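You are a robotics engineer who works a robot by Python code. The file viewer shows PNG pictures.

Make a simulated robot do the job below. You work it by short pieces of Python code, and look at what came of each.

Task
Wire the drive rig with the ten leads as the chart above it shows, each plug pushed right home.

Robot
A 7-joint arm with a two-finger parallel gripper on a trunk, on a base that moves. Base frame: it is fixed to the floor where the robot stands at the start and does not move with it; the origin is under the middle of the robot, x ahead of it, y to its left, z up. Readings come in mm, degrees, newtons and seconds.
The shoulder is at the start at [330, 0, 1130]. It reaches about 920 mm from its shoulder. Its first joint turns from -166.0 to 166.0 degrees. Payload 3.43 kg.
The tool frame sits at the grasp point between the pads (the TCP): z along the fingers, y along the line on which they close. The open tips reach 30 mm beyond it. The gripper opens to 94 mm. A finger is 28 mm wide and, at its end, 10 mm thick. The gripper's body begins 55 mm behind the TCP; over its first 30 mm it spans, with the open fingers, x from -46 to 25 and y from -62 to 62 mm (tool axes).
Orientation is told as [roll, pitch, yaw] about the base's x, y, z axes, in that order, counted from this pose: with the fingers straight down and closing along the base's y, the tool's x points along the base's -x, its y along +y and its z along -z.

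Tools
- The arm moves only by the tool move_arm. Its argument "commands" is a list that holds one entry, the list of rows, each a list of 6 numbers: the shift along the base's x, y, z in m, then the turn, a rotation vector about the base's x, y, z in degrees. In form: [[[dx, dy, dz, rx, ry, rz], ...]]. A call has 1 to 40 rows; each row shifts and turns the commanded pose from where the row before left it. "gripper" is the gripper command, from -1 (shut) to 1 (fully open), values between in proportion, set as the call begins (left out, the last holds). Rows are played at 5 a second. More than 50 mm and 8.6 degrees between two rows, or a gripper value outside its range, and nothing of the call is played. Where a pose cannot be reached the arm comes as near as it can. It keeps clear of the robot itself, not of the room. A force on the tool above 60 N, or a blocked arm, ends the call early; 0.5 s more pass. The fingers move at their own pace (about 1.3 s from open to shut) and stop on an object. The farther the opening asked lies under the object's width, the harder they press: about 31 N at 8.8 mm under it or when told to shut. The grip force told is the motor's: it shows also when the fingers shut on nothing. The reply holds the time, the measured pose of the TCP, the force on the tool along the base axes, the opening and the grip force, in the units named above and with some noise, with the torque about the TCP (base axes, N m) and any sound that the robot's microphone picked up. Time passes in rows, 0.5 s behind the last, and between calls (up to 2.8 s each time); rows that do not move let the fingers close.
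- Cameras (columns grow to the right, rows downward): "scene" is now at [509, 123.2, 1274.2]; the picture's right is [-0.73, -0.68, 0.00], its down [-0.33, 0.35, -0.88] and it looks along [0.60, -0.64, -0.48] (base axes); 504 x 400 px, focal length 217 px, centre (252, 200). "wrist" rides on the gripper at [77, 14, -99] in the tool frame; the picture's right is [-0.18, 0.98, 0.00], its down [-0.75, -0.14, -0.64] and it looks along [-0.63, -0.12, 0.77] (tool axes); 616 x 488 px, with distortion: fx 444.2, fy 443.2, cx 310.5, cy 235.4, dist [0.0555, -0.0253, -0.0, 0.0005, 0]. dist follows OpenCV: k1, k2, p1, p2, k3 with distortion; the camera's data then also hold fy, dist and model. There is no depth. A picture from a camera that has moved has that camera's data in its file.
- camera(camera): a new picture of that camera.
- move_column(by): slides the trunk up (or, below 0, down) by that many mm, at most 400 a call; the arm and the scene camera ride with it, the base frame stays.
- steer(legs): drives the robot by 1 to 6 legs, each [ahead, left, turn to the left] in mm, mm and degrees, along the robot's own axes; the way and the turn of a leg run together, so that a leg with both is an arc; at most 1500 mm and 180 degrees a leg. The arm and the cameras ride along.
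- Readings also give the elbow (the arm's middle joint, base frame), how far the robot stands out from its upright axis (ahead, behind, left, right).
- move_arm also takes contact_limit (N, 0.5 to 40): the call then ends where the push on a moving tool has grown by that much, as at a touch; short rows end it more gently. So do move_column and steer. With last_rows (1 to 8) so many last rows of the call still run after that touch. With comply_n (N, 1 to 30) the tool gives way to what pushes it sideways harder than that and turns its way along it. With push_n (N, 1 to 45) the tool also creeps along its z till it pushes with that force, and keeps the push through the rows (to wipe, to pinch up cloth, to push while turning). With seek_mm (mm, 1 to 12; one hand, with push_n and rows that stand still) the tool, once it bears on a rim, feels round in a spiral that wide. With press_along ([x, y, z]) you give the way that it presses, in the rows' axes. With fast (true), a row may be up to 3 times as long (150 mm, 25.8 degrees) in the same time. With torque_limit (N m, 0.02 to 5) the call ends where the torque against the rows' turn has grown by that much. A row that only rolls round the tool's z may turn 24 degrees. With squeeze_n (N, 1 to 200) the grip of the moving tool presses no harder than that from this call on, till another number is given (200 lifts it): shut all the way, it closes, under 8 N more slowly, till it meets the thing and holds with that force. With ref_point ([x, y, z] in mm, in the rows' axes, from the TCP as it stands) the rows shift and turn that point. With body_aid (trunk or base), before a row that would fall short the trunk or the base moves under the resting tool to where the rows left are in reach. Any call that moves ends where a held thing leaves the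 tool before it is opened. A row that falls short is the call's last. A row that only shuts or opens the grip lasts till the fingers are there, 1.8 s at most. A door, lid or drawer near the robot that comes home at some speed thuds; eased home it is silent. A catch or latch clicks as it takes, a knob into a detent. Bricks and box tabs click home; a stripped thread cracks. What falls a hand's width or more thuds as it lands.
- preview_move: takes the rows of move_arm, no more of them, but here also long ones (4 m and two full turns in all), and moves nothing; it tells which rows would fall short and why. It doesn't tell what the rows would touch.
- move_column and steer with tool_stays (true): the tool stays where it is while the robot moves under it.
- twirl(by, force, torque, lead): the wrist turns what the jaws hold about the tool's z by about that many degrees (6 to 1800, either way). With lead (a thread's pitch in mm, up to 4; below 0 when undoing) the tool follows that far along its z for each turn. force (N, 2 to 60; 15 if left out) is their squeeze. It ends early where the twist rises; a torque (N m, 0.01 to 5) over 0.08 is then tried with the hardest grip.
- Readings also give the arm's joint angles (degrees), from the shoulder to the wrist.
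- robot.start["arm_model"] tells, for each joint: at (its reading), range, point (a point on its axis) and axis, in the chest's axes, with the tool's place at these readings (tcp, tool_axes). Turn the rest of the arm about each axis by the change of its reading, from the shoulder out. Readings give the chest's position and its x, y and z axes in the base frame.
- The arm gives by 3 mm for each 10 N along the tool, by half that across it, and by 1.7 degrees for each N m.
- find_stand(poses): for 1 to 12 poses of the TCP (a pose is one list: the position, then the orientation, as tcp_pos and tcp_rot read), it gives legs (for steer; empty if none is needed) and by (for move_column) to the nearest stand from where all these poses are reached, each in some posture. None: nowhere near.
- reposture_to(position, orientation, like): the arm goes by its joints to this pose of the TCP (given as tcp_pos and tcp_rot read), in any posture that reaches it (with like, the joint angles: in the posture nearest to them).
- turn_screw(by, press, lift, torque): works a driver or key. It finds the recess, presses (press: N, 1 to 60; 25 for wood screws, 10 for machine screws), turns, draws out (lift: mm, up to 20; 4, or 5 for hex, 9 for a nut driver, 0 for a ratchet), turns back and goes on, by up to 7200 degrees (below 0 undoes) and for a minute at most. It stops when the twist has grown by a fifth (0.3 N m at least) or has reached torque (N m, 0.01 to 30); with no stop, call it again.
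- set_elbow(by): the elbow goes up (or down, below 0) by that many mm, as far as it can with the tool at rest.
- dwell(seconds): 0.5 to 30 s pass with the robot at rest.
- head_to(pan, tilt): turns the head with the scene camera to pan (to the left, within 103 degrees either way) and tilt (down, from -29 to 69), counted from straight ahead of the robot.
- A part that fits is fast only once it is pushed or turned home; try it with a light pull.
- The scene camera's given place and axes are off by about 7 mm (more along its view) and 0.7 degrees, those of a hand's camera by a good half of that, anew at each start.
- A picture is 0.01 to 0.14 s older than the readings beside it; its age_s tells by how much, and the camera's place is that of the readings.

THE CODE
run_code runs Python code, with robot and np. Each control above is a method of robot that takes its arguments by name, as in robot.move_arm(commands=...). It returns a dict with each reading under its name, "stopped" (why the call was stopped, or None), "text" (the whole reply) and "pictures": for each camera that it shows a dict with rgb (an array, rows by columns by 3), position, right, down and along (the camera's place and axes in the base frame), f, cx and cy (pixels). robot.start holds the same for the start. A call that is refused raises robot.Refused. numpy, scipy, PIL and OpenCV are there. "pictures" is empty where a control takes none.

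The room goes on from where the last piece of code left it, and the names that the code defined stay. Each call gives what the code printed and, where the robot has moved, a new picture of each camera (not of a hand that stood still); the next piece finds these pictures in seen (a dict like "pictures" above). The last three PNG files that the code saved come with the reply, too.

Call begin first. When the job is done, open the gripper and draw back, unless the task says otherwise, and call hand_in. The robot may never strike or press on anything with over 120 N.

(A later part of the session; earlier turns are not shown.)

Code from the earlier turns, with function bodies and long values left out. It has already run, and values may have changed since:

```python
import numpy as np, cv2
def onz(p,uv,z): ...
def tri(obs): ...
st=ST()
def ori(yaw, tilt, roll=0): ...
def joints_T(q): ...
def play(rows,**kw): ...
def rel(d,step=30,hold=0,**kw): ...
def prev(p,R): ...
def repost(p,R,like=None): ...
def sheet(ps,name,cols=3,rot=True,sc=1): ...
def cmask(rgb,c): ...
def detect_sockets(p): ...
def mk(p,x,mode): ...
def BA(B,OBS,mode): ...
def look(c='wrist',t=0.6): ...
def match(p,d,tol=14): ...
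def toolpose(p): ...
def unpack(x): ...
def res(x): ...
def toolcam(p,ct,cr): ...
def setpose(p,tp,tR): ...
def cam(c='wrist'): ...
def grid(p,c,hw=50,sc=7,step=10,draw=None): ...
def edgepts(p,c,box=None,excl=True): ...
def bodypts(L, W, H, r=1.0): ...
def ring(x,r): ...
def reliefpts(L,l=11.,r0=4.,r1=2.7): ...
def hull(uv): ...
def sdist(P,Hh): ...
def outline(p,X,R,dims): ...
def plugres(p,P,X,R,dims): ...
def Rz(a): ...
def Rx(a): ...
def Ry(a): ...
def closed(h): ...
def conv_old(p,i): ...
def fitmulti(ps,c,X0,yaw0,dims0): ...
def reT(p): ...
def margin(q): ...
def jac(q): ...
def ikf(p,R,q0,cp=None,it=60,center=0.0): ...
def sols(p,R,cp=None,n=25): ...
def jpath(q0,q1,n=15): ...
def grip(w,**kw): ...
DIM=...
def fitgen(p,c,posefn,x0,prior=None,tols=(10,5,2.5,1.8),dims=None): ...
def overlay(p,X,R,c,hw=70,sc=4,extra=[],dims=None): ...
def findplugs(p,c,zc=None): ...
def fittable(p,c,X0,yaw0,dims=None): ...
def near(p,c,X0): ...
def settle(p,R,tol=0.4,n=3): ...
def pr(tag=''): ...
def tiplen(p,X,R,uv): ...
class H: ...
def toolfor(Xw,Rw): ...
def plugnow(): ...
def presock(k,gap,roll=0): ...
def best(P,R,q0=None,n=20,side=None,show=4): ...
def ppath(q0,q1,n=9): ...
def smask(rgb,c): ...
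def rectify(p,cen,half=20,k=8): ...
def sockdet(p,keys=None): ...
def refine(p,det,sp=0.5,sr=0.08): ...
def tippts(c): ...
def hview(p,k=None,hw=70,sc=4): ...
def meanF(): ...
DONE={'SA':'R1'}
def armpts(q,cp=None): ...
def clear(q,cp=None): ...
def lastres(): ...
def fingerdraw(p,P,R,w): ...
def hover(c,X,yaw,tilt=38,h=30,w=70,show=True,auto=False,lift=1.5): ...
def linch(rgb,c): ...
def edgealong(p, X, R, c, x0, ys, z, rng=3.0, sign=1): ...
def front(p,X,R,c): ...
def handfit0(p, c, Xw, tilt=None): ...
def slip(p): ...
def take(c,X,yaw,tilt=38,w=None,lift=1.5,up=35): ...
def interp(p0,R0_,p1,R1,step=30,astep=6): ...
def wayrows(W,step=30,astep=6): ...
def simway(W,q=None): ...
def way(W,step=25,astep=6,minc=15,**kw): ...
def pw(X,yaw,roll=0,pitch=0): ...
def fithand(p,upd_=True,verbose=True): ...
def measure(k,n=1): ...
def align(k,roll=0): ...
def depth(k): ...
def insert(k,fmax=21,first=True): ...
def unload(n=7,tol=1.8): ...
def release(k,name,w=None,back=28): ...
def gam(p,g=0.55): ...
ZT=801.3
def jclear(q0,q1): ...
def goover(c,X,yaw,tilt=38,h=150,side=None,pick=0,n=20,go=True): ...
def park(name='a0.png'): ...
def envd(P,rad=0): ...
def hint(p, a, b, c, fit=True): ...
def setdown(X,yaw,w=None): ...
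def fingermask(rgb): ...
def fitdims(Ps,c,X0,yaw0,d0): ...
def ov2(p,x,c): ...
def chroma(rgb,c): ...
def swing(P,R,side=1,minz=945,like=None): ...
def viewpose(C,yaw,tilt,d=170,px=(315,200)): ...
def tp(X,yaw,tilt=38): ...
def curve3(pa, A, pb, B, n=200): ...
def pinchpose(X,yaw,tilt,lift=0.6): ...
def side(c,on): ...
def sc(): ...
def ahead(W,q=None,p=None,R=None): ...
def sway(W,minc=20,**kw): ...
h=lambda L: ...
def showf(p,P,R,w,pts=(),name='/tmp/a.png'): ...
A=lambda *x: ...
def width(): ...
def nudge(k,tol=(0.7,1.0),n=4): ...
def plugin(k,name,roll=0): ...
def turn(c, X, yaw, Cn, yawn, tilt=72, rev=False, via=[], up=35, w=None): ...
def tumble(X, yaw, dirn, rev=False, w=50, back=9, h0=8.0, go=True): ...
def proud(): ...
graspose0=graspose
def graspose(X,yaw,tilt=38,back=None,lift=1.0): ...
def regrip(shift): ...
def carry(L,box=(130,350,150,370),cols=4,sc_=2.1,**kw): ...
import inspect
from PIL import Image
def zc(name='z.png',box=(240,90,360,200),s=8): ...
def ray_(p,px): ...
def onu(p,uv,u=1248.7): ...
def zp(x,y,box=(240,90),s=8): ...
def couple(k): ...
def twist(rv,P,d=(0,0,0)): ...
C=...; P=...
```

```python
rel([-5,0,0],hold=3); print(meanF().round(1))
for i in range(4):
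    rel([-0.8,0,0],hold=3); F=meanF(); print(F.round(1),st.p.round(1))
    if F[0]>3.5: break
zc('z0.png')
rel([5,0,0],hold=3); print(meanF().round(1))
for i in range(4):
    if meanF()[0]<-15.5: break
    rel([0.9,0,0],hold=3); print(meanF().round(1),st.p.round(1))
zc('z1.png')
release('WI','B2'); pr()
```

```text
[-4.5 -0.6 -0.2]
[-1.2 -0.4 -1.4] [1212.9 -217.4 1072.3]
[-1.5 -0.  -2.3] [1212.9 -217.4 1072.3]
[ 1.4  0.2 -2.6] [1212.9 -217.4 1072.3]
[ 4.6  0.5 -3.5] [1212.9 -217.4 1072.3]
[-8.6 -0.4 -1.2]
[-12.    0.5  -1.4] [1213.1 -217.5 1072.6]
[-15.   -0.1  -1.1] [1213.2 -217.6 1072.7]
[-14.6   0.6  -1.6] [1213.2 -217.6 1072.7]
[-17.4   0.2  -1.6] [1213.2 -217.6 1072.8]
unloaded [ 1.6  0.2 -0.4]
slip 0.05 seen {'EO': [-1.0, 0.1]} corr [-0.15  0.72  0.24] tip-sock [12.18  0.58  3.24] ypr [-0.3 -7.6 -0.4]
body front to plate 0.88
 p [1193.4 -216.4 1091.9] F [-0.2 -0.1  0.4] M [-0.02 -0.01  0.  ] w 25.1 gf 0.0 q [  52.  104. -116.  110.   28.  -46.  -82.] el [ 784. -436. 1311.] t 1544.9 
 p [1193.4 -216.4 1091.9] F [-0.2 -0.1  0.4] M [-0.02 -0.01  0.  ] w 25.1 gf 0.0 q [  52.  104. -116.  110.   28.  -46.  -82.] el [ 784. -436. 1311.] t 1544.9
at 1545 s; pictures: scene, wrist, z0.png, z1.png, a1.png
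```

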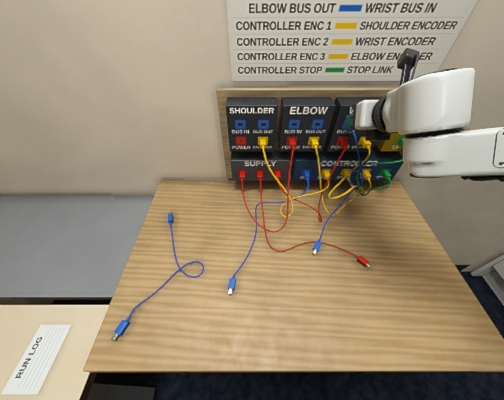

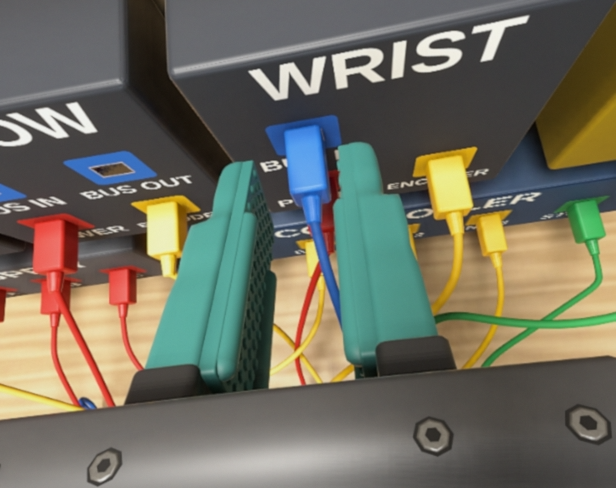

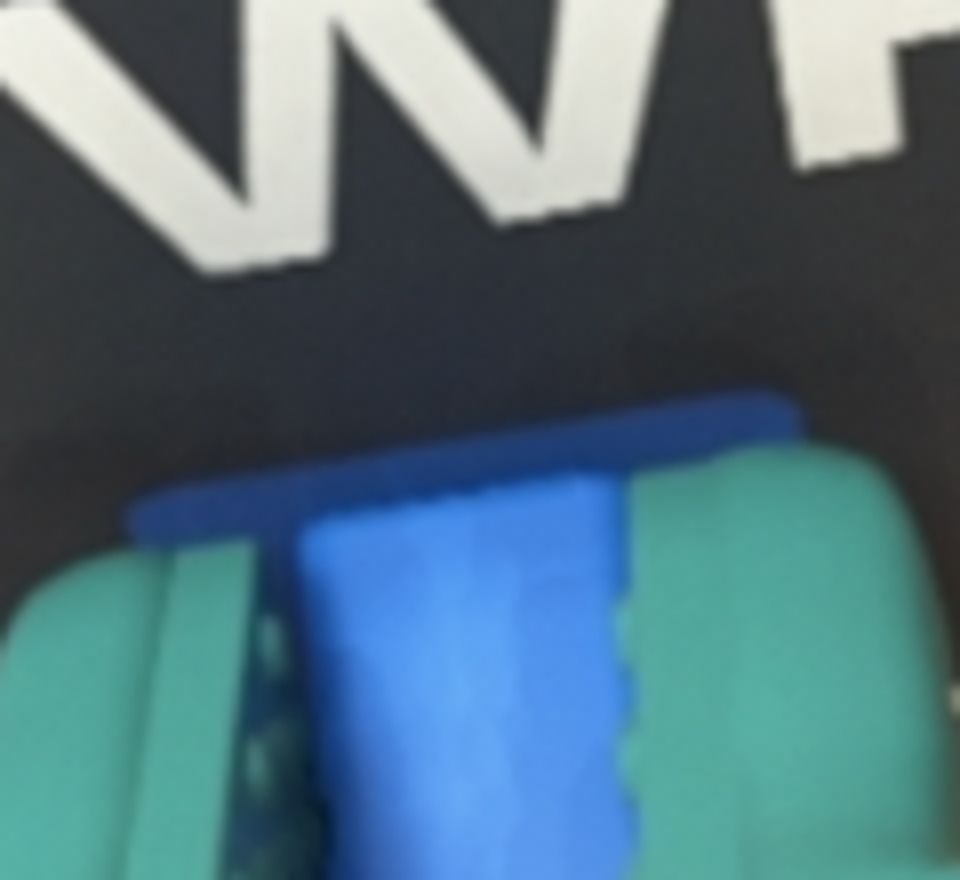

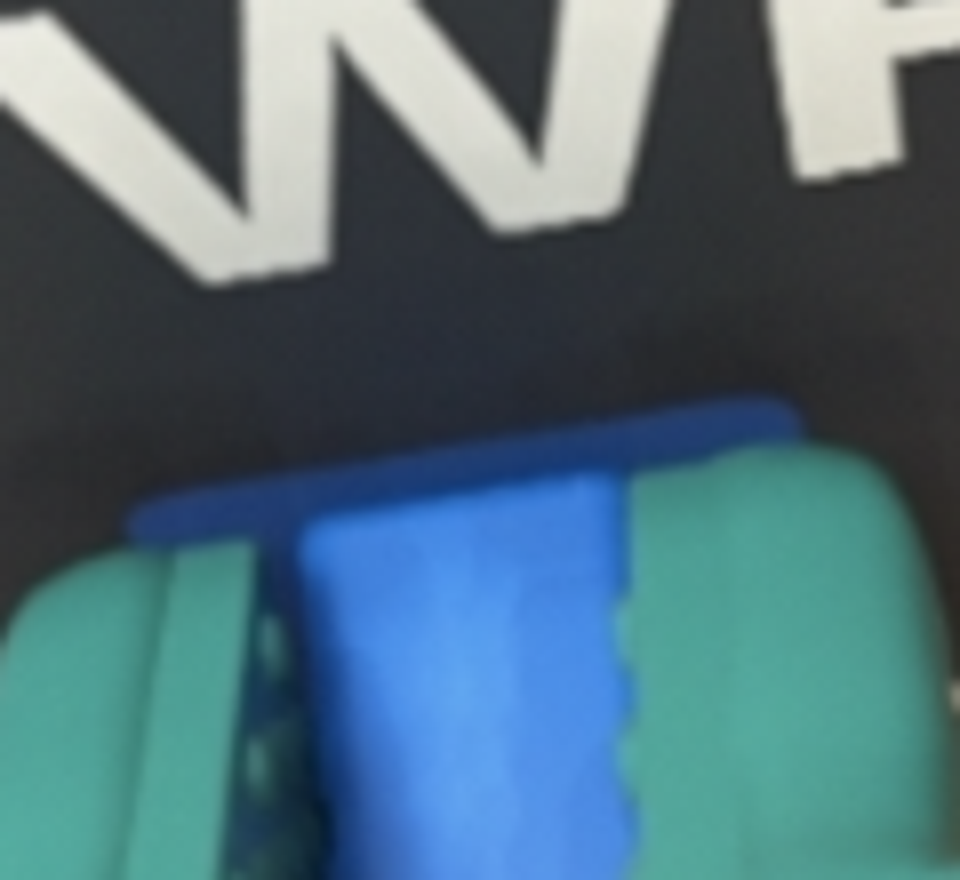

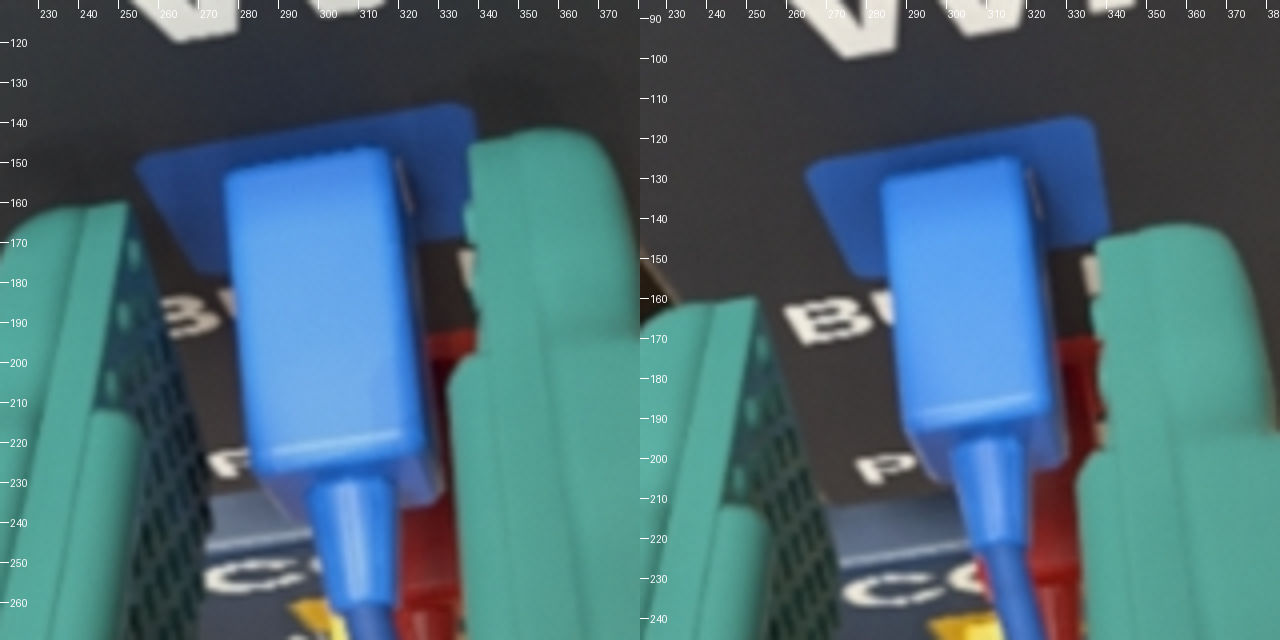

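```python
print(DONE)
rel([-50,0,40])
ps=seen['scene'] if False else cam('scene')
print(onz(ps,(317,247),ZT+8), onz(ps,(363,262),ZT+8), onz(ps,(231,286),ZT+8))
W=[(np.array([1060,-190,1080.]),ori(0,60)),viewpose(np.array([1020,-170,ZT]),0,62,d=260)]
print(W[1]); 
print(simway(W))
```

```text
{'SA': 'R1', 'CB': 'B1', 'SC': 'R3', 'SB': 'R2', 'CS': 'G', 'E2': 'Y1', 'E3': 'Y3', 'WE': 'Y1', 'EE': 'Y3', 'E1': 'Y2', 'WP': 'R3', 'LK': 'G', 'SE': 'Y2', 'EP': 'R1', 'WI': 'B2'}
[1031.34 -148.87  809.3 ] [ 988.45 -261.63  809.3 ] [921.27  80.88 809.3 ]
(array([1024.57, -177.58,  940.87]), array([[ 0.88,  0.  ,  0.47],
       [ 0.  , -1.  ,  0.  ],
       [ 0.47,  0.  , -0.88]]))
  sim [1060. -190. 1080.] [  57.  116. -108.  129.   66.  -53.  -95.] clear [253. 157.] err 0.0
  sim [1025. -178.  941.] [  50.  106. -129.  130.   40.  -50.  -77.] clear [222. 129.] err 0.0
   every row is in reach
None
at 1546 s; pictures: scene, wrist
```

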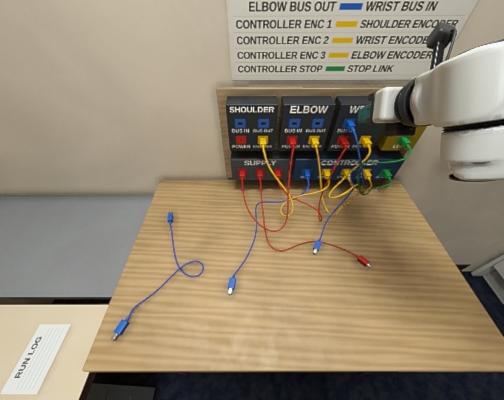

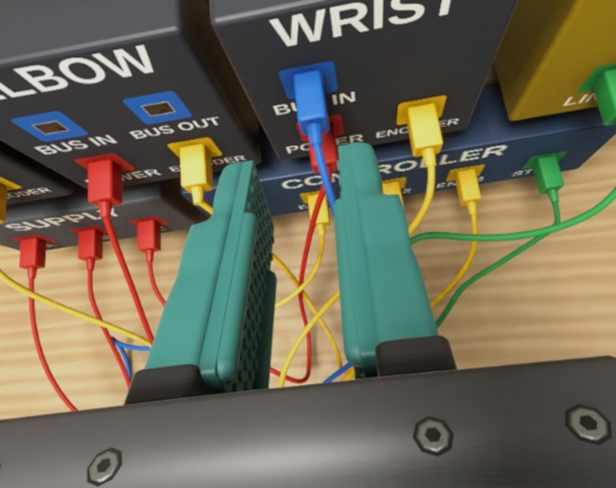

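```python
grip(70)
W=[(np.array([1060,-190,1080.]),ori(0,60)),viewpose(np.array([1040,-170,ZT]),0,55,d=290)]
sway(W); pr()
p1=look('wrist')
Image.fromarray(p1['rgb']).resize((1232,976),Image.BICUBIC).save('z.png')
ps=cam('scene'); Image.fromarray(ps['rgb'][80:300,200:430]).resize((1150,1100),Image.BICUBIC).save('z1.png')
```

```text
clear 251 159 p [1061.8 -191.2 1079.5] F [0.3 0.6 0.4] M [-0.01  0.02  0.01] w 70.1 gf 0.1 q [  59.  108. -103.  129.   65.  -60.  -99.] el [ 749. -452. 1342.] t 1548.4 
clear 244 150 p [1026.4 -181.8  968.6] F [ 0.7  0.1 -0.2] M [-0.    0.01  0.  ] w 70.1 gf 0.1 q [  59.   93. -118.  133.   34.  -65.  -87.] el [ 752. -470. 1235.] t 1550.4 
 p [1026.4 -181.8  968.6] F [ 0.7  0.1 -0.2] M [-0.    0.01  0.  ] w 70.1 gf 0.1 q [  59.   93. -118.  133.   34.  -65.  -87.] el [ 752. -470. 1235.] t 1550.4
at 1551 s; pictures: scene, wrist, z.png, z1.png
```

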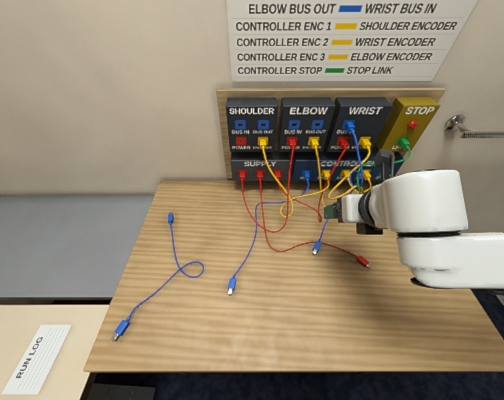

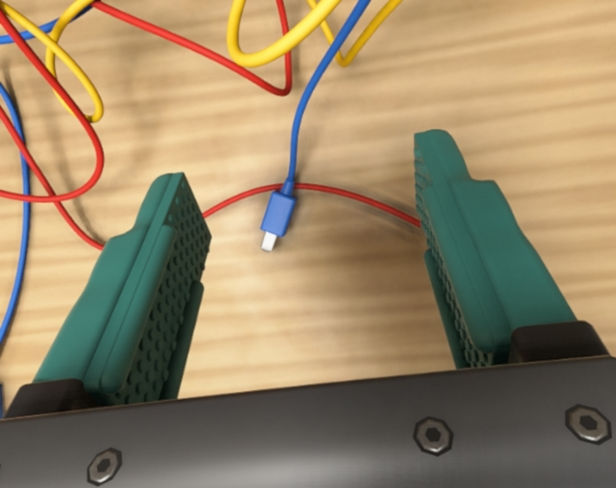

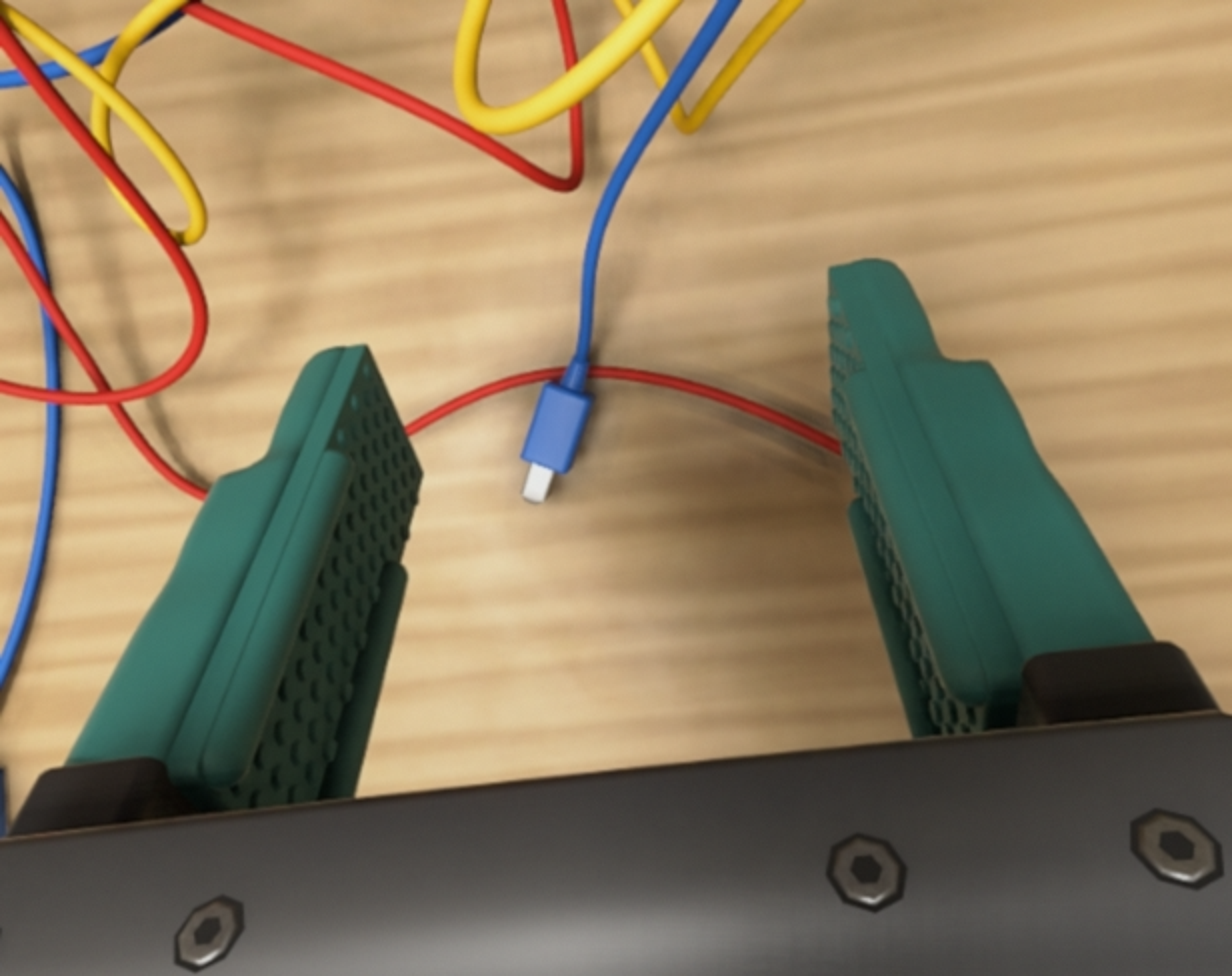

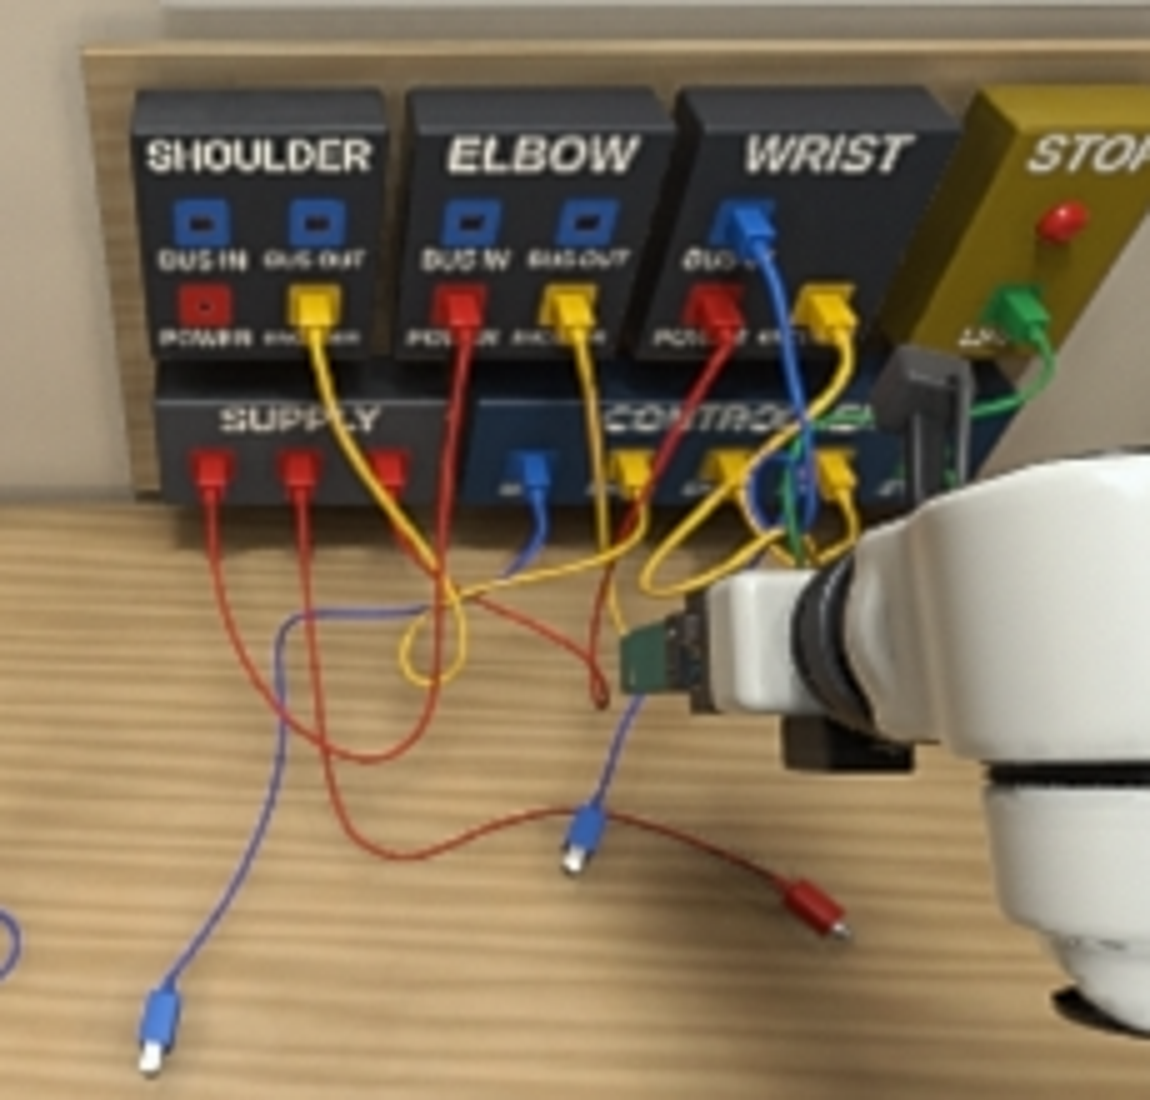

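```python
side('b',False)
print(DIM['b'])
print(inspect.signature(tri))
r=hint(p1,(286,196),(274,232),'b'); print(r if not isinstance(r,tuple) else [x for x in r if not isinstance(x,dict)])
def sp(x,y): return (200+x/5,80+y/5)
def tri2(pa,ua,pb,ub):
    ds=[];os=[]
    for p_,u_ in((pa,ua),(pb,ub)):
        X=onz(p_,u_,700.); d=X-p_['position']; ds.append(d/np.linalg.norm(d)); os.append(p_['position'])
    Am=sum(np.eye(3)-np.outer(d,d) for d in ds); b=sum((np.eye(3)-np.outer(d,d))@o for d,o in zip(ds,os))
    X=np.linalg.solve(Am,b); return X.round(0),[round(float(np.linalg.norm(np.cross(X-o,d))),1) for d,o in zip(ds,os)]
print('Y1 loop',tri2(p1,(240,60),ps,sp(648,588)))
print('R3 loop',tri2(p1,(286,92),ps,sp(600,703)))
print('R1 loop',tri2(p1,(95,185),ps,sp(420,740)))
print('Y2 loop',tri2(p1,(95,120),ps,sp(430,685)))
```

```text
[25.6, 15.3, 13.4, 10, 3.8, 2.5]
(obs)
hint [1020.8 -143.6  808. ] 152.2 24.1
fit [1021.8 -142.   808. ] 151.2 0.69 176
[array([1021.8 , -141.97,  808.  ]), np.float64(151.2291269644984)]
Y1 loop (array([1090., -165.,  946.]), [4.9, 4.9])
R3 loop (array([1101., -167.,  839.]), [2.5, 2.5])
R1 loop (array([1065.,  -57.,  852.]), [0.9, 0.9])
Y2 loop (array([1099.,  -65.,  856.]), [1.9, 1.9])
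at 1551 s; pictures: none, as the robot has not moved
```

```python
import dis,io
def brief(f):
    out=[]
    for i in dis.get_instructions(f):
        if i.opname.startswith(('LOAD_','STORE_')) or i.opname in('BINARY_OP','COMPARE_OP','KW_NAMES'):
            out.append(('='+i.argrepr+';' if i.opname.startswith('STORE') else i.argrepr.replace('NULL + ','').replace(' + NULL','').replace('NULL|self + ','.')))
        elif i.opname.startswith('CALL'): out.append('()')
        elif i.opname.startswith('BUILD'): out.append('[%s]'%i.arg)
        elif 'JUMP' in i.opname: out.append('?')
    print(f.__name__,':',' '.join(out),'\n')
for f in (turn,pinchpose,tumble,take,hover,setdown): brief(f)
```

```text
turn : w ? DIM c 1 12 + ? w =w; rev ? 180 ? 0 =o; o rev tilt [3] <code object pose at 0x7f8fd7269b80, file "code160", line 4> =pose; pose X, yaw () =P, R; sway P [0] (0, 0, 80) + R [2] P [0] (0, 0, 28) + R [2] [2] w 14 + 47 / 1 - 1 ('gripper', 'hold') () ? look () =p; fittable p, c X, yaw () =X2, y2; =e; =n; print 'fit' X2 round|self 1 () round y2 1 () round e 2 () n () e 1 bool(<) ? np linalg norm|self X2, X - () 6 bool(<) ? X2, y2 =yaw, X; pose X, yaw () =P, R; showf p, P R, w X [1] '/tmp/b.png' () goto P [0] (0, 0, 16) + R 8 w 47 / 1 - 3 ('step', 'gripper', 'hold') () rel [0] (0, 0, -16.3) 2.5 4 ('step', 'contact_limit') () pr 'down' () st p 2 P 2 4 + bool(>) ? print 'BLOCKED' () grip 0 () pr 'shut' () st p 2 =z0; width () DIM c 1 3 - bool(<) ? print 'MISSED' () rel 0 0 up [3] 10 ('step',) () pose A Cn 0 Cn 1 0 () Rz yawn () [0] (1, 0, 0) @ 13 * + yawn () =P2; =R2; sway via P2 0 0 up [3] + R2 [2] P2 [0] (0, 0, 8) + R2 [2] [2] + 15 5 ('step', 'astep') () ? rel 0 0 z0 st p 2 - [3] 2 3 ('step', 'contact_limit') () pr 'down' () grip w 8 + () rel [0] (0, 0, 25) 8 ('step',) () rel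 [0] (0, 0, 70) 25 1 ('step', 'gripper') () look () 

pinchpose : ori yaw, tilt () =R; np radians|self tilt () =t; np array|self X 0 X 1 0.0 [3] () R None None [2] 2 [2] ZTIP * - =P; ZT lift + ZTIP np sin|self t () * + 13.5 abs np cos|self t () () * + P 2 =; P, R [2] 

tumble : back dirn h0 rev w [5] <code object geom at 0x7f8fd7128370, file "code179", line 4> =geom; geom X, yaw () =P, R; =ey; sway P [0] (0, 0, 75) + R [2] P, ey 10 * - [0] (0, 0, 30) + R [2] [2] w 47 / 1 - 1 ('gripper', 'hold') () ? look () =p; fittable p 'b' X, yaw () =X2, y2; =e; =n; print 'fit' X2 round|self 1 () round y2 1 () round e 2 () n () e 1.2 bool(<) ? np linalg norm|self X2, X - () 5 bool(<) ? X2, y2 =yaw, X; geom X, yaw () =P, R; =ey; goto P, ey 5 * - [0] (0, 0, 10) + R 8 ('step',) () goto P, ey 5 * - R 4 1 ('step', 'hold') () look () [1] =L; [0] ((0.8, 0), (2.2, 1.9), (3.9, 3.8), (5.7, 5.4), (7.8, 6.8), (10, 7.8), (12.3, 8.5), (14.6, 8.9), (17, 9), (20, 9.5)) =arc; st p copy|self () 0 * P + ey 5 * - =cur; A -5 0 () =prev_; arc None 5 arc 5 None [2] =seg; [0] =rows; seg =a; ey a 0 prev_ 0 - * A 0 0 a 1 prev_ 1 - () + =d; A a () =prev_; rows rows_to np zeros|self 3 () np eye|self 3 () d np eye|self 3 () 3 () += =rows; ? play rows () L append|self look () () ? rel A 0 0 25 () ey 3 * - 8 ('step',) () L append|self look () () sheet L l [0] =l; l 'rgb' 60 330 [2] 150 470 [2] [2] ? =l; '/tmp/a.png' 4 False 1.5 ('cols', 'rot', 'sc') () L -1 =l; 

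take : w ? DIM c 1 9 + ? w =w; graspose X, yaw tilt, lift ('lift',) () =P, R; goto P [0] (0, 0, 18) + R 15 w 47 / 1 - 4 ('step', 'gripper', 'hold') () look () =p; fittable p, c X, yaw () =X2, yaw2; =e, n; print 'plug' X2 round|self 1 () round yaw2 1 () round e 2 () n () e 1.0 bool(<) ? n 90 bool(>) ? np linalg norm|self X2, X - () 3 bool(<) ? X2, yaw yaw2 + 2 / =yaw, X; graspose X, yaw tilt, lift ('lift',) () =P, R; P, p 'tp' - =d; play rows_to np zeros|self 3 () p 'tR' d 0 d 1 0 [3] R () 0 [1] 6 * [1] + () rel 0 0 d 2 [3] 2.5 5 ('step', 'contact_limit') () pr 'down' () st r 'stopped' ? st p 2 P 2 - 3.5 bool(>) ? print 'BLOCKED' () rel [0] (0, 0, 1) 1 ('hold',) () look () H =pre; grip 0 () look () =p; pr 'shut' () handfit0 p, c X () rel 0 0 up [3] 10 ('step',) () look () =p2; fithand p2 () sheet hview H pre () hview p () hview p2 () [3] 'a0.png' 3 False 1.1 () 

hover : graspose X, yaw tilt () =P, R; goto P 0 0 h [3] + R 20 w 47 / 1 - 2 ('step', 'gripper', 'hold') () look () =p; auto ? near p, c X () =X, yaw; =sc; fittable p, c X, yaw () =X, yaw; =e, n; print 'plug' X round|self 1 () round yaw 1 () round e 2 () n () graspose X, yaw tilt, lift ('lift',) () =P, R; p, X yaw [3] H =last; show ? sheet overlay p, X Rz yaw () c 100 4 fingerdraw p, P R DIM c 1 9 + () () [1] 'a0.png' 1 False () X, yaw [2] 

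setdown : ZT DIM H c 2 2 / + =zc; way pw X 0 X 1 zc 7 + [3] yaw () [1] 10 3 1 ('step', 'astep', 'hold') () rel [0] (0, 0, -10) 1.2 3 ('step', 'contact_limit') () pr 'down' () rel [0] (0, 0, 0.5) () grip w ? DIM H c 1 14 + ? w () look () =p; rel [0] (0, 0, 25) 8 ('step',) () rel [0] (0, 0, 75) 25 ('step',) () p
at 1551 s; pictures: none, as the robot has not moved
```

```python
X=A(1021.8,-142,808); yaw=151.2
r=turn('b',X,yaw,(1002,-165),50,tilt=70,rev=True,up=22,w=30)
pr()
```

```text
clear 194 117 p [1027.6 -145.3  918.1] F [-0.4 -0.3  1.3] M [ 0.01  0.03 -0.01] w 44.3 gf 0.2 q [  46.   86. -113.  122.   56.  -80.  -67.] el [ 816. -408. 1198.] t 1552.6 
clear 180 94 p [1028.8 -144.1  860. ] F [-0.6 -0.3 -0.5] M [-0.   -0.02 -0.01] w 44.3 gf 0.1 q [  44.   82. -119.  117.   48.  -77.  -66.] el [ 816. -403. 1160.] t 1553.6 
fit [1021.5 -141.1  808. ] 151.5 0.63 261
down p [1025.5 -145.8  836.3] F [-0.  -0.8  0.1] M [0.02 0.02 0.01] w 30.1 gf 0.1 q [  44.   79. -120.  115.   46.  -75.  -66.] el [ 814. -396. 1146.] t 1557.2 
shut p [1025.8 -145.8  835.8] F [ 0.6 -0.1  0.3] M [0.02 0.03 0.  ] w 14.8 gf 30.8 q [  44.   79. -120.  115.   46.  -75.  -66.] el [ 814. -396. 1146.] t 1558.2 
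clear 95 93 p [1008.1 -159.7  858. ] F [ 0.4 -0.6 -0.2] M [-0.02 -0.01  0.01] w 14.8 gf 31.4 q [  39.   74. -103.  101.   77. -100.   16.] el [ 830. -363. 1119.] t 1563.8 
clear 92 77 p [1004.9 -159.5  840.9] F [0.4 0.6 1.3] M [-0.02 -0.06  0.02] w 14.8 gf 30.5 q [  39.   72. -104.  100.   76.  -99.   16.] el [ 831. -357. 1111.] t 1564.6 
down p [1005.  -160.1  836.4] F [ 0.   0.  -1.1] M [-0.05  0.01  0.  ] w 14.8 gf 30.5 q [  39.   72. -104.  100.   75.  -99.   16.] el [ 832. -359. 1110.] t 1565.9 
 p [1005.3 -160.4  933.2] F [-0.2  0.8  0.5] M [-0.02  0.    0.01] w 93.6 gf 0.2 q [  39.   85. -102.  106.   89.  -99.   19.] el [ 843. -371. 1192.] t 1570.0
at 1570 s; pictures: scene, wrist, b.png
```

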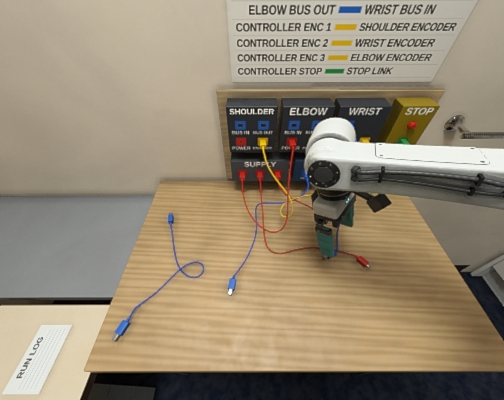

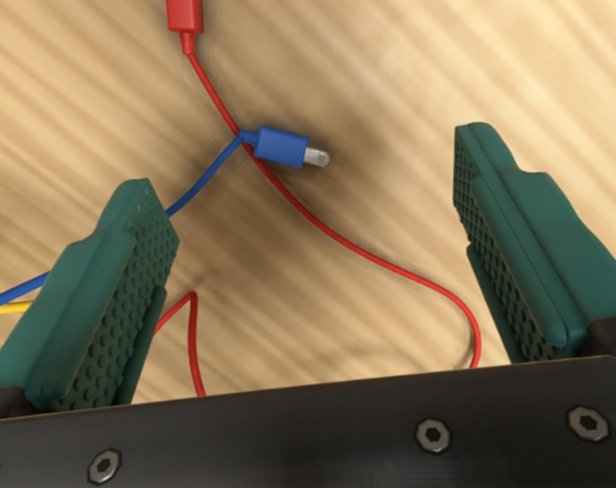

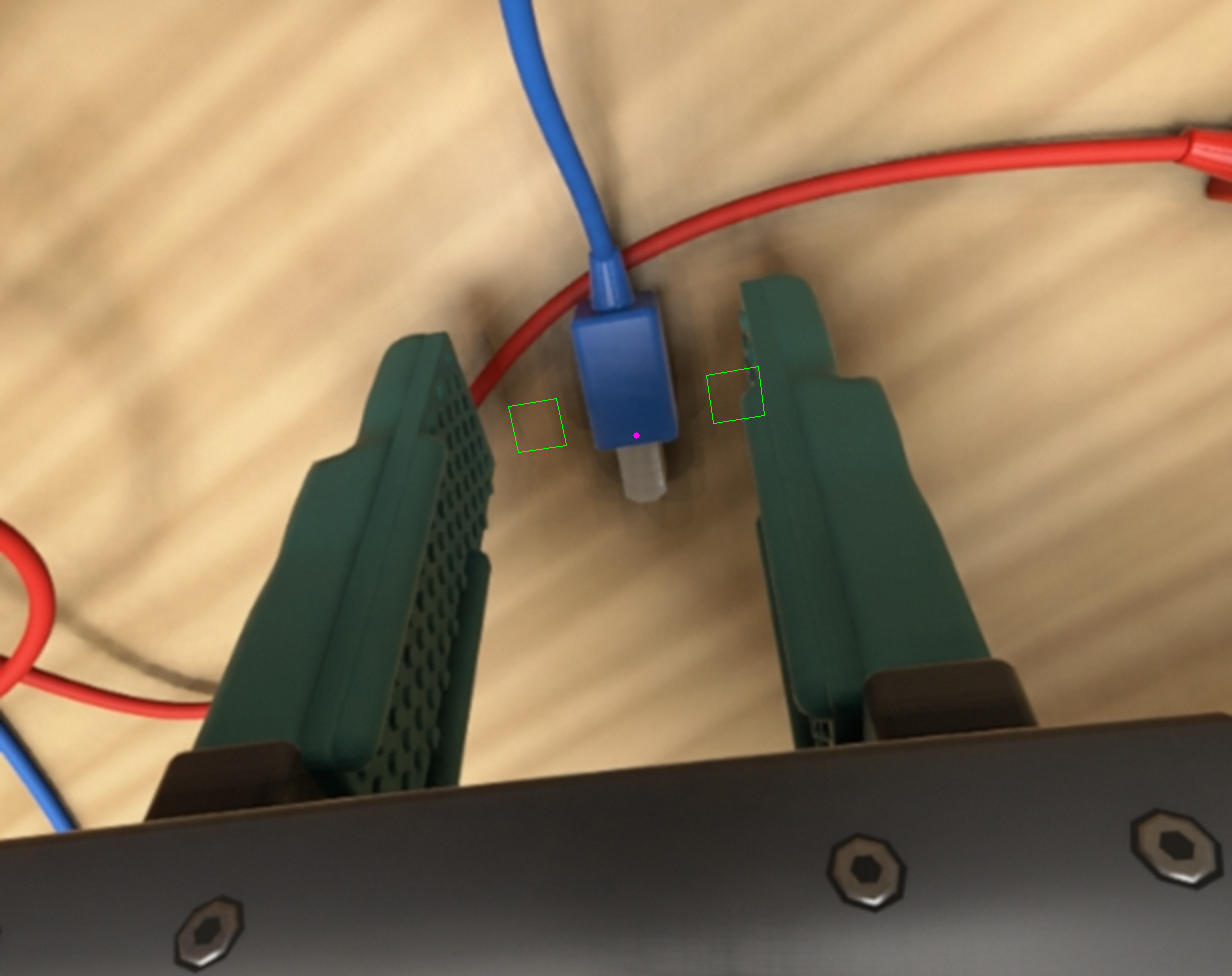

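```python
p2=look('wrist')
r=hint(p2,(258,142),(305,153),'b')
for uv in [(188,52),(240,135),(280,190),(330,235),(400,268),(460,298),(478,350)]: print('red',onz(p2,uv,ZT+2.5).round(0))
for uv in [(242,135),(200,182),(170,212)]: print('blue',onz(p2,uv,ZT+7).round(0))
print([ (j['range']) for j in robot.start['arm_model']['joints']] if 'joints' in robot.start['arm_model'] else robot.start['arm_model'].keys())
Image.fromarray(p2['rgb'][80:220,200:360]).resize((1120,980),Image.BICUBIC).save('z.png')
```

```text
hint [1004.3 -169.2  808. ] 117.6 25.2
fit [1005.4 -169.8  808. ] 114.6 0.79 210
red [1006. -246.  804.]
red [1021. -202.  804.]
red [1031. -166.  804.]
red [1033. -128.  804.]
red [1021.  -83.  804.]
red [1012.  -43.  804.]
red [1030.   -9.  804.]
blue [1020. -201.  808.]
blue [1055. -203.  808.]
blue [1081. -206.  808.]
dict_keys(['at', 'range', 'point', 'axis', 'slides', 'tcp', 'tool_axes'])
at 1571 s; pictures: scene, wrist, z.png
```

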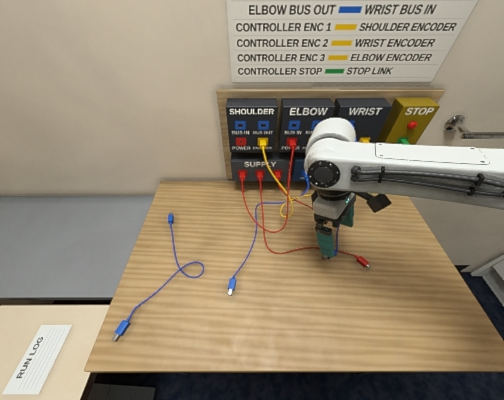

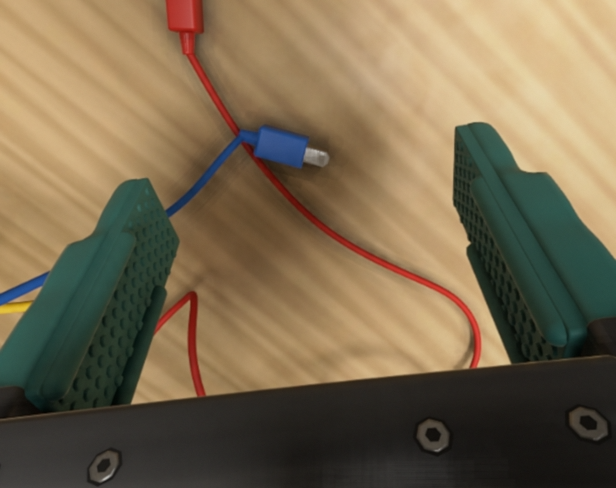

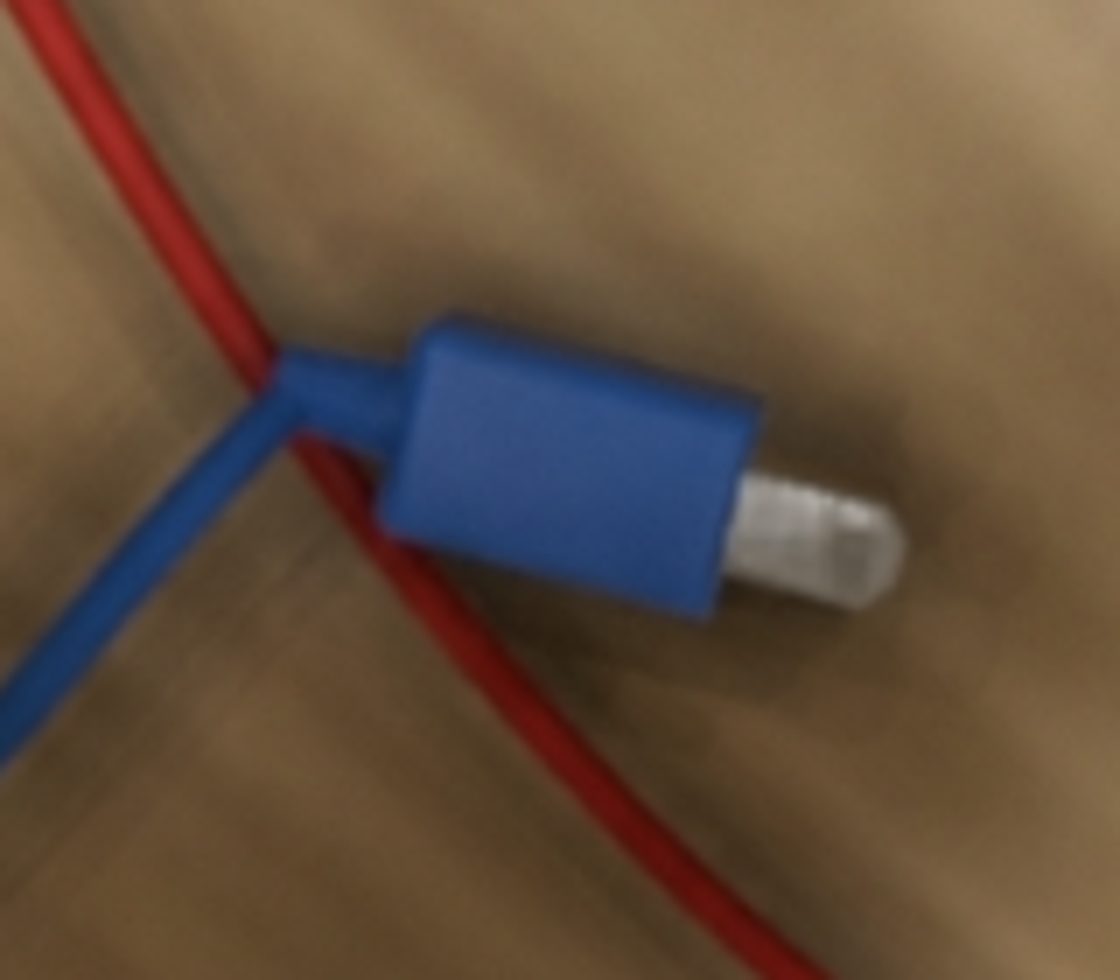

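```python
print(robot.start['arm_model']['range'])
p3=tumble(A(1005.4,-169.8,808),114.6,+1,rev=True,back=7)
pr()
```

```text
[[-164.0, 164.0], [-66.0, 124.0], [-147.0, 147.0], [2.0, 147.0], [-164.0, 164.0], [-115.0, 115.0], [-172.0, 172.0]]
clear 163 152 p [ 992.6 -182.5  913.1] F [0.6 0.7 0.1] M [-0.02 -0.01  0.  ] w 50.1 gf 0.1 q [  55.   83. -105.  120.   76.  -80.  -46.] el [ 774. -447. 1182.] t 1573.4 
clear 151 123 p [1000.7 -181.2  868.3] F [ 0.1  0.  -0.3] M [ 0.01 -0.02  0.01] w 50.1 gf 0.1 q [  52.   80. -109.  116.   73.  -78.  -47.] el [ 787. -434. 1161.] t 1574.5 
fit [1005.  -170.6  808. ] 115.8 1.01 245
 p [ 976.  -193.4  873.4] F [ 0.1 -0.7  0.4] M [-0.01 -0.03 -0.01] w 50.1 gf 0.1 q [  56.   81. -110.  120.   71.  -78.  -48.] el [ 764. -449. 1158.] t 1584.3
at 1584 s; pictures: scene, wrist, a.png
```

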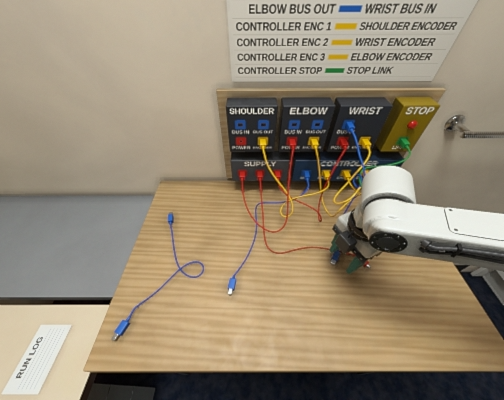

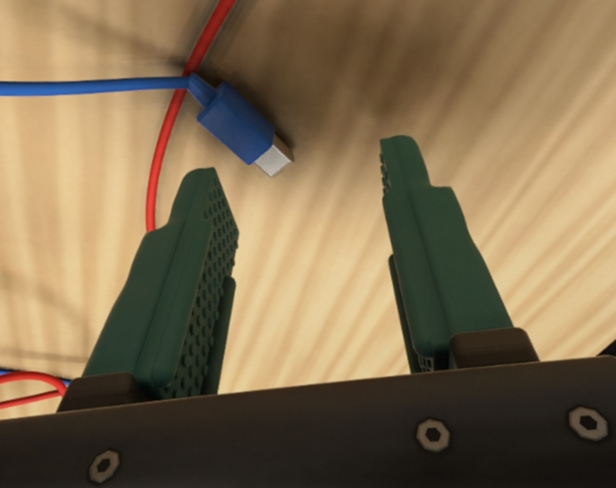

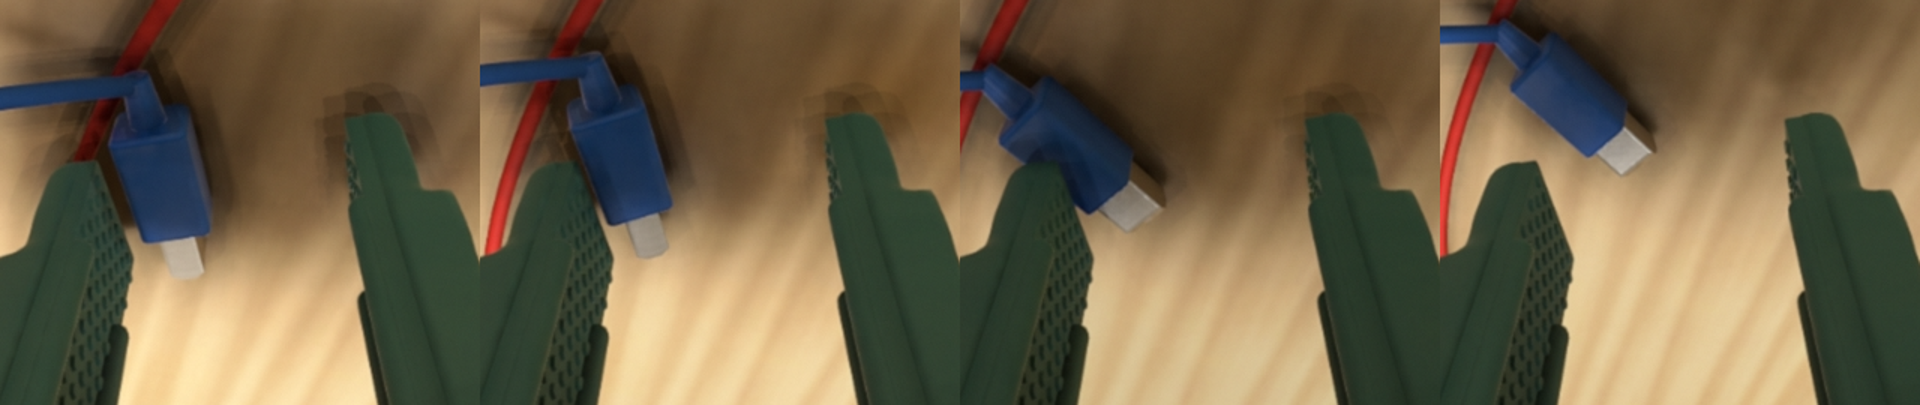

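```python
side('b',True)
p3=look('wrist')
r=hint(p3,(208,100),(262,150),'b'); Xb,yb=r[0],r[1]
for f in (envd,clear,best,graspose,graspose0,presock,align,measure,insert,release,carry,pw,handfit0): brief(f)
```

```text
hint [ 990.8 -186.2  808.9] 146.8 26.2
fit [ 991.4 -184.3  808.9] 145.7 0.87 271
envd : np atleast_2d|self P () =P; P [1] <code object box at 0x7f8fd7d06a30, file "code55", line 4> =box; box [0] (760, -510, 0) [0] (1400, 380, 801) () box [0] (1310, -2000, 0) [0] (1500, 2000, 2500) () box [0] (1248, -425, 850) [0] (1400, 110, 1125) () box [0] (1228, -400, 1045) [0] (1400, -365, 1080) () box [0] (1240, -1100, 960) [0] (1400, -470, 1060) () box [0] (-500, 380, 0) [0] (950, 1200, 760) () box [0] (-500, 430, 0) [0] (950, 1200, 1300) () [7] =L; L DONE k [0] =k, box; SOCK k [0] (40, 9, 9) - SOCK k [0] (0, 9, 9) + () ? =k; += =L; np min|self L 0 ('axis',) () rad - =k; 

clear : armpts q, cp () =a, b; =pts, ax; =P; np linspace|self 0 1 5 () None None [2] None [2] =t; min envd P () min|self () envd pts 3 t 0.4 * pts 5 pts 3 - * + 70 () min|self () () =d1; envd pts 1 t, pts 3 pts 1 - * + 75 () min|self () =d2; envd a GP b T @ + () min|self () =d3; min d1, d2 () d3 [2] 

best : q0 ? st q ? q0 =q0; sols P, R n ('n',) () =S; q0 q0 [0] (1, 1, 1, 1, 1, -1, 1) * [2] =qq; ikf P, R qq 0.2 ('center',) () =q, e; e 0.5 bool(<) ? ? clear q () 0 25 bool(>) ? ? S append|self q () ? side ? S q [0] =q; np sign|self q 2 () side bool(==) ? ? q ? =S; =q; q0 [1] <code object <lambda> at 0x7f8fd7230770, file "code28", line 19> =cost; S sort|self cost ('key',) () S None show =q; print q round|self 0 () round cost q () () np round|self clear q () () () ? S =q; 

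graspose : graspose0 X, yaw tilt, back ? BACK 0 lift ('back', 'lift') () back lift ('back', 'lift') () 

graspose : np radians|self tilt () =t; ori yaw, tilt () =R; back ? 27 np sin|self t () * 3 + ? back =back; np array|self X 0 X 1 ZT lift + [3] () Rz yaw () back 0 0 [3] @ - =corner; corner, R np array|self -13.5 0 ZTIP [3] () @ - R [2] 

presock : toolfor SOCK k TIP H c gap + 0 0 [3] - Rx roll () () 

align : presock k H c 'ry' ? 10 ? 13 roll () =P, R; way P, R [2] [1] 12 1 ('step', 'hold') () ? [0] =G; H c 'ry' ? (6, 3.5) ? (10, 8) =gap; measure k () =q, d; =Rw, G; append|self hview q, k () () Rx roll () Rw T @ =dR; q 'tR' H X H R None None [2] 0 [2] TIP H c * + @ =tipoff; np array|self gap 0 0 [3] () d - dR, tipoff @ tipoff - - =mv; play rows_to np zeros|self 3 () np eye|self 3 () mv, dR 2.5 () 0 [1] 6 * [1] 2 * + () ? measure k () =q, d; =Rw, G; append|self hview q, k () () d H =d; sheet G 'a0.png' 3 False 1.1 () print 'clear' np round|self clear st q () () meanF () () k H det ? np hypot|self d 1 d 2 () 1.0 < ? abs slip q () 0 () 0.8 < 

measure : look () =p; sockdet p () =det, det; items|self () a d [0] =a, d; a DONE ? ? a, d ? =det; =a; =d; refine p, det () =q, e; fithand p () =sl; q 'tp' q 'tR' H X @ + =X, q; 'tR' H R @ =R, X; R None None [2] 0 [2] TIP H c * + =tip; q 'tp' q 'rp' - H =off; q H =q; det H =det; print 'seen' det items|self () a d [0] =a, d; a, d 1 round|self 1 () tolist|self () ? =d; =a; 'corr' e None 3 'tip-sock' tip SOCK k - round|self 2 () 'ypr' Rot from_matrix|self R () as_euler|self 'ZYX' True ('degrees',) () round|self 1 () () q, tip SOCK k - R [3] =d; =a; =d; =a; 

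insert : False =snap; TIP H c =L; meanF () 0 * =F0; first ? rel H d 0 2 - H d 1 H d 2 [3] 2 1 ('step', 'hold') () range 26 () =i; meanF () =F; np array|self 0 F 1 F 2 [3] () =lat; np clip|self lat 0.16 * -0.7 0.7 () abs lat () 0.9 > * =lat; rel np array|self [0] (1.5, 0, 0) () lat + 3 ('hold',) () meanF () =F; depth k () =d; st r get|self 'heard' () =hd; print '  ' d round|self 1 () F round|self 1 () hd ? '' st r 'stopped' ? '' () hd ? 'snap' str hd () ? 'click' str hd () ? True =snap; st r 'stopped' ? snap ? d 0 3.2 bool(<) ? F 0 -7 bool(<) ? F 0 fmax bool(<) ? snap ? ? F 0 -16 bool(<) ? ? ? snap ? 'home' 'nosnap' 

release : unload () measure k () =q, d; =Rw; print 'body front to plate' round d 0 TIP H c - 2 () () grip w ? DIM H c 1 11 + ? w () look () =pa; rel st R None None [2] 2 [2] back * st R None None [2] 0 [2] 6 * + 10 ('step',) () look () =pb; pr () name DONE k =; sheet grid pa proj pa SOCK k () 0 30 [2] + 80 4 () grid pb proj pb SOCK k () 0 30 [2] + 80 4 () [2] 'a1.png' 2 False () 

carry : [0] =S; L =a; sway pw a () [1] [1] 20 5 ('step', 'astep') [2] kw () =ok; S append|self cam 'scene' () 'rgb' box 0 box 1 [2] box 2 box 3 [2] [2] () ok ? st r 'stopped' ? ? False =ok; ? sheet S '/tmp/a.png' min cols len S () () False sc_ ('cols', 'rot', 'sc') () ok 

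pw : toolfor X Rz yaw () Ry pitch () @ Rx roll () @ () 

handfit0 : np cross|self p 'tR' None None [2] 1 [2] Z () =a, a; np linalg norm|self a () /= =a; a, p 'tR' None None [2] 2 [2] @ 0 bool(<) ? a =a; p 'tR' None None [2] 1 [2] =y; np array|self a, y np cross|self a, y () [3] () T =Rw; np array|self Xw 0 Xw 1 ZT DIM c 2 2 / + [3] () =X, p; 'tR' T X, p 'tp' - @ =Xt; -0.35 Xt 1 =; p 'tR' T Rw @ =Rt; range 2 () =i; front p, Xt Rt, c () =d, g; Xt, Rt None None [2] 0 [2] d * + =Xt; ? c H =c; Xt H =X0; H =X; Rt H =R0; H =R; p H =ref; print 'in hand' Xt 'edge' round g () ()
at 1585 s; pictures: scene, wrist
```

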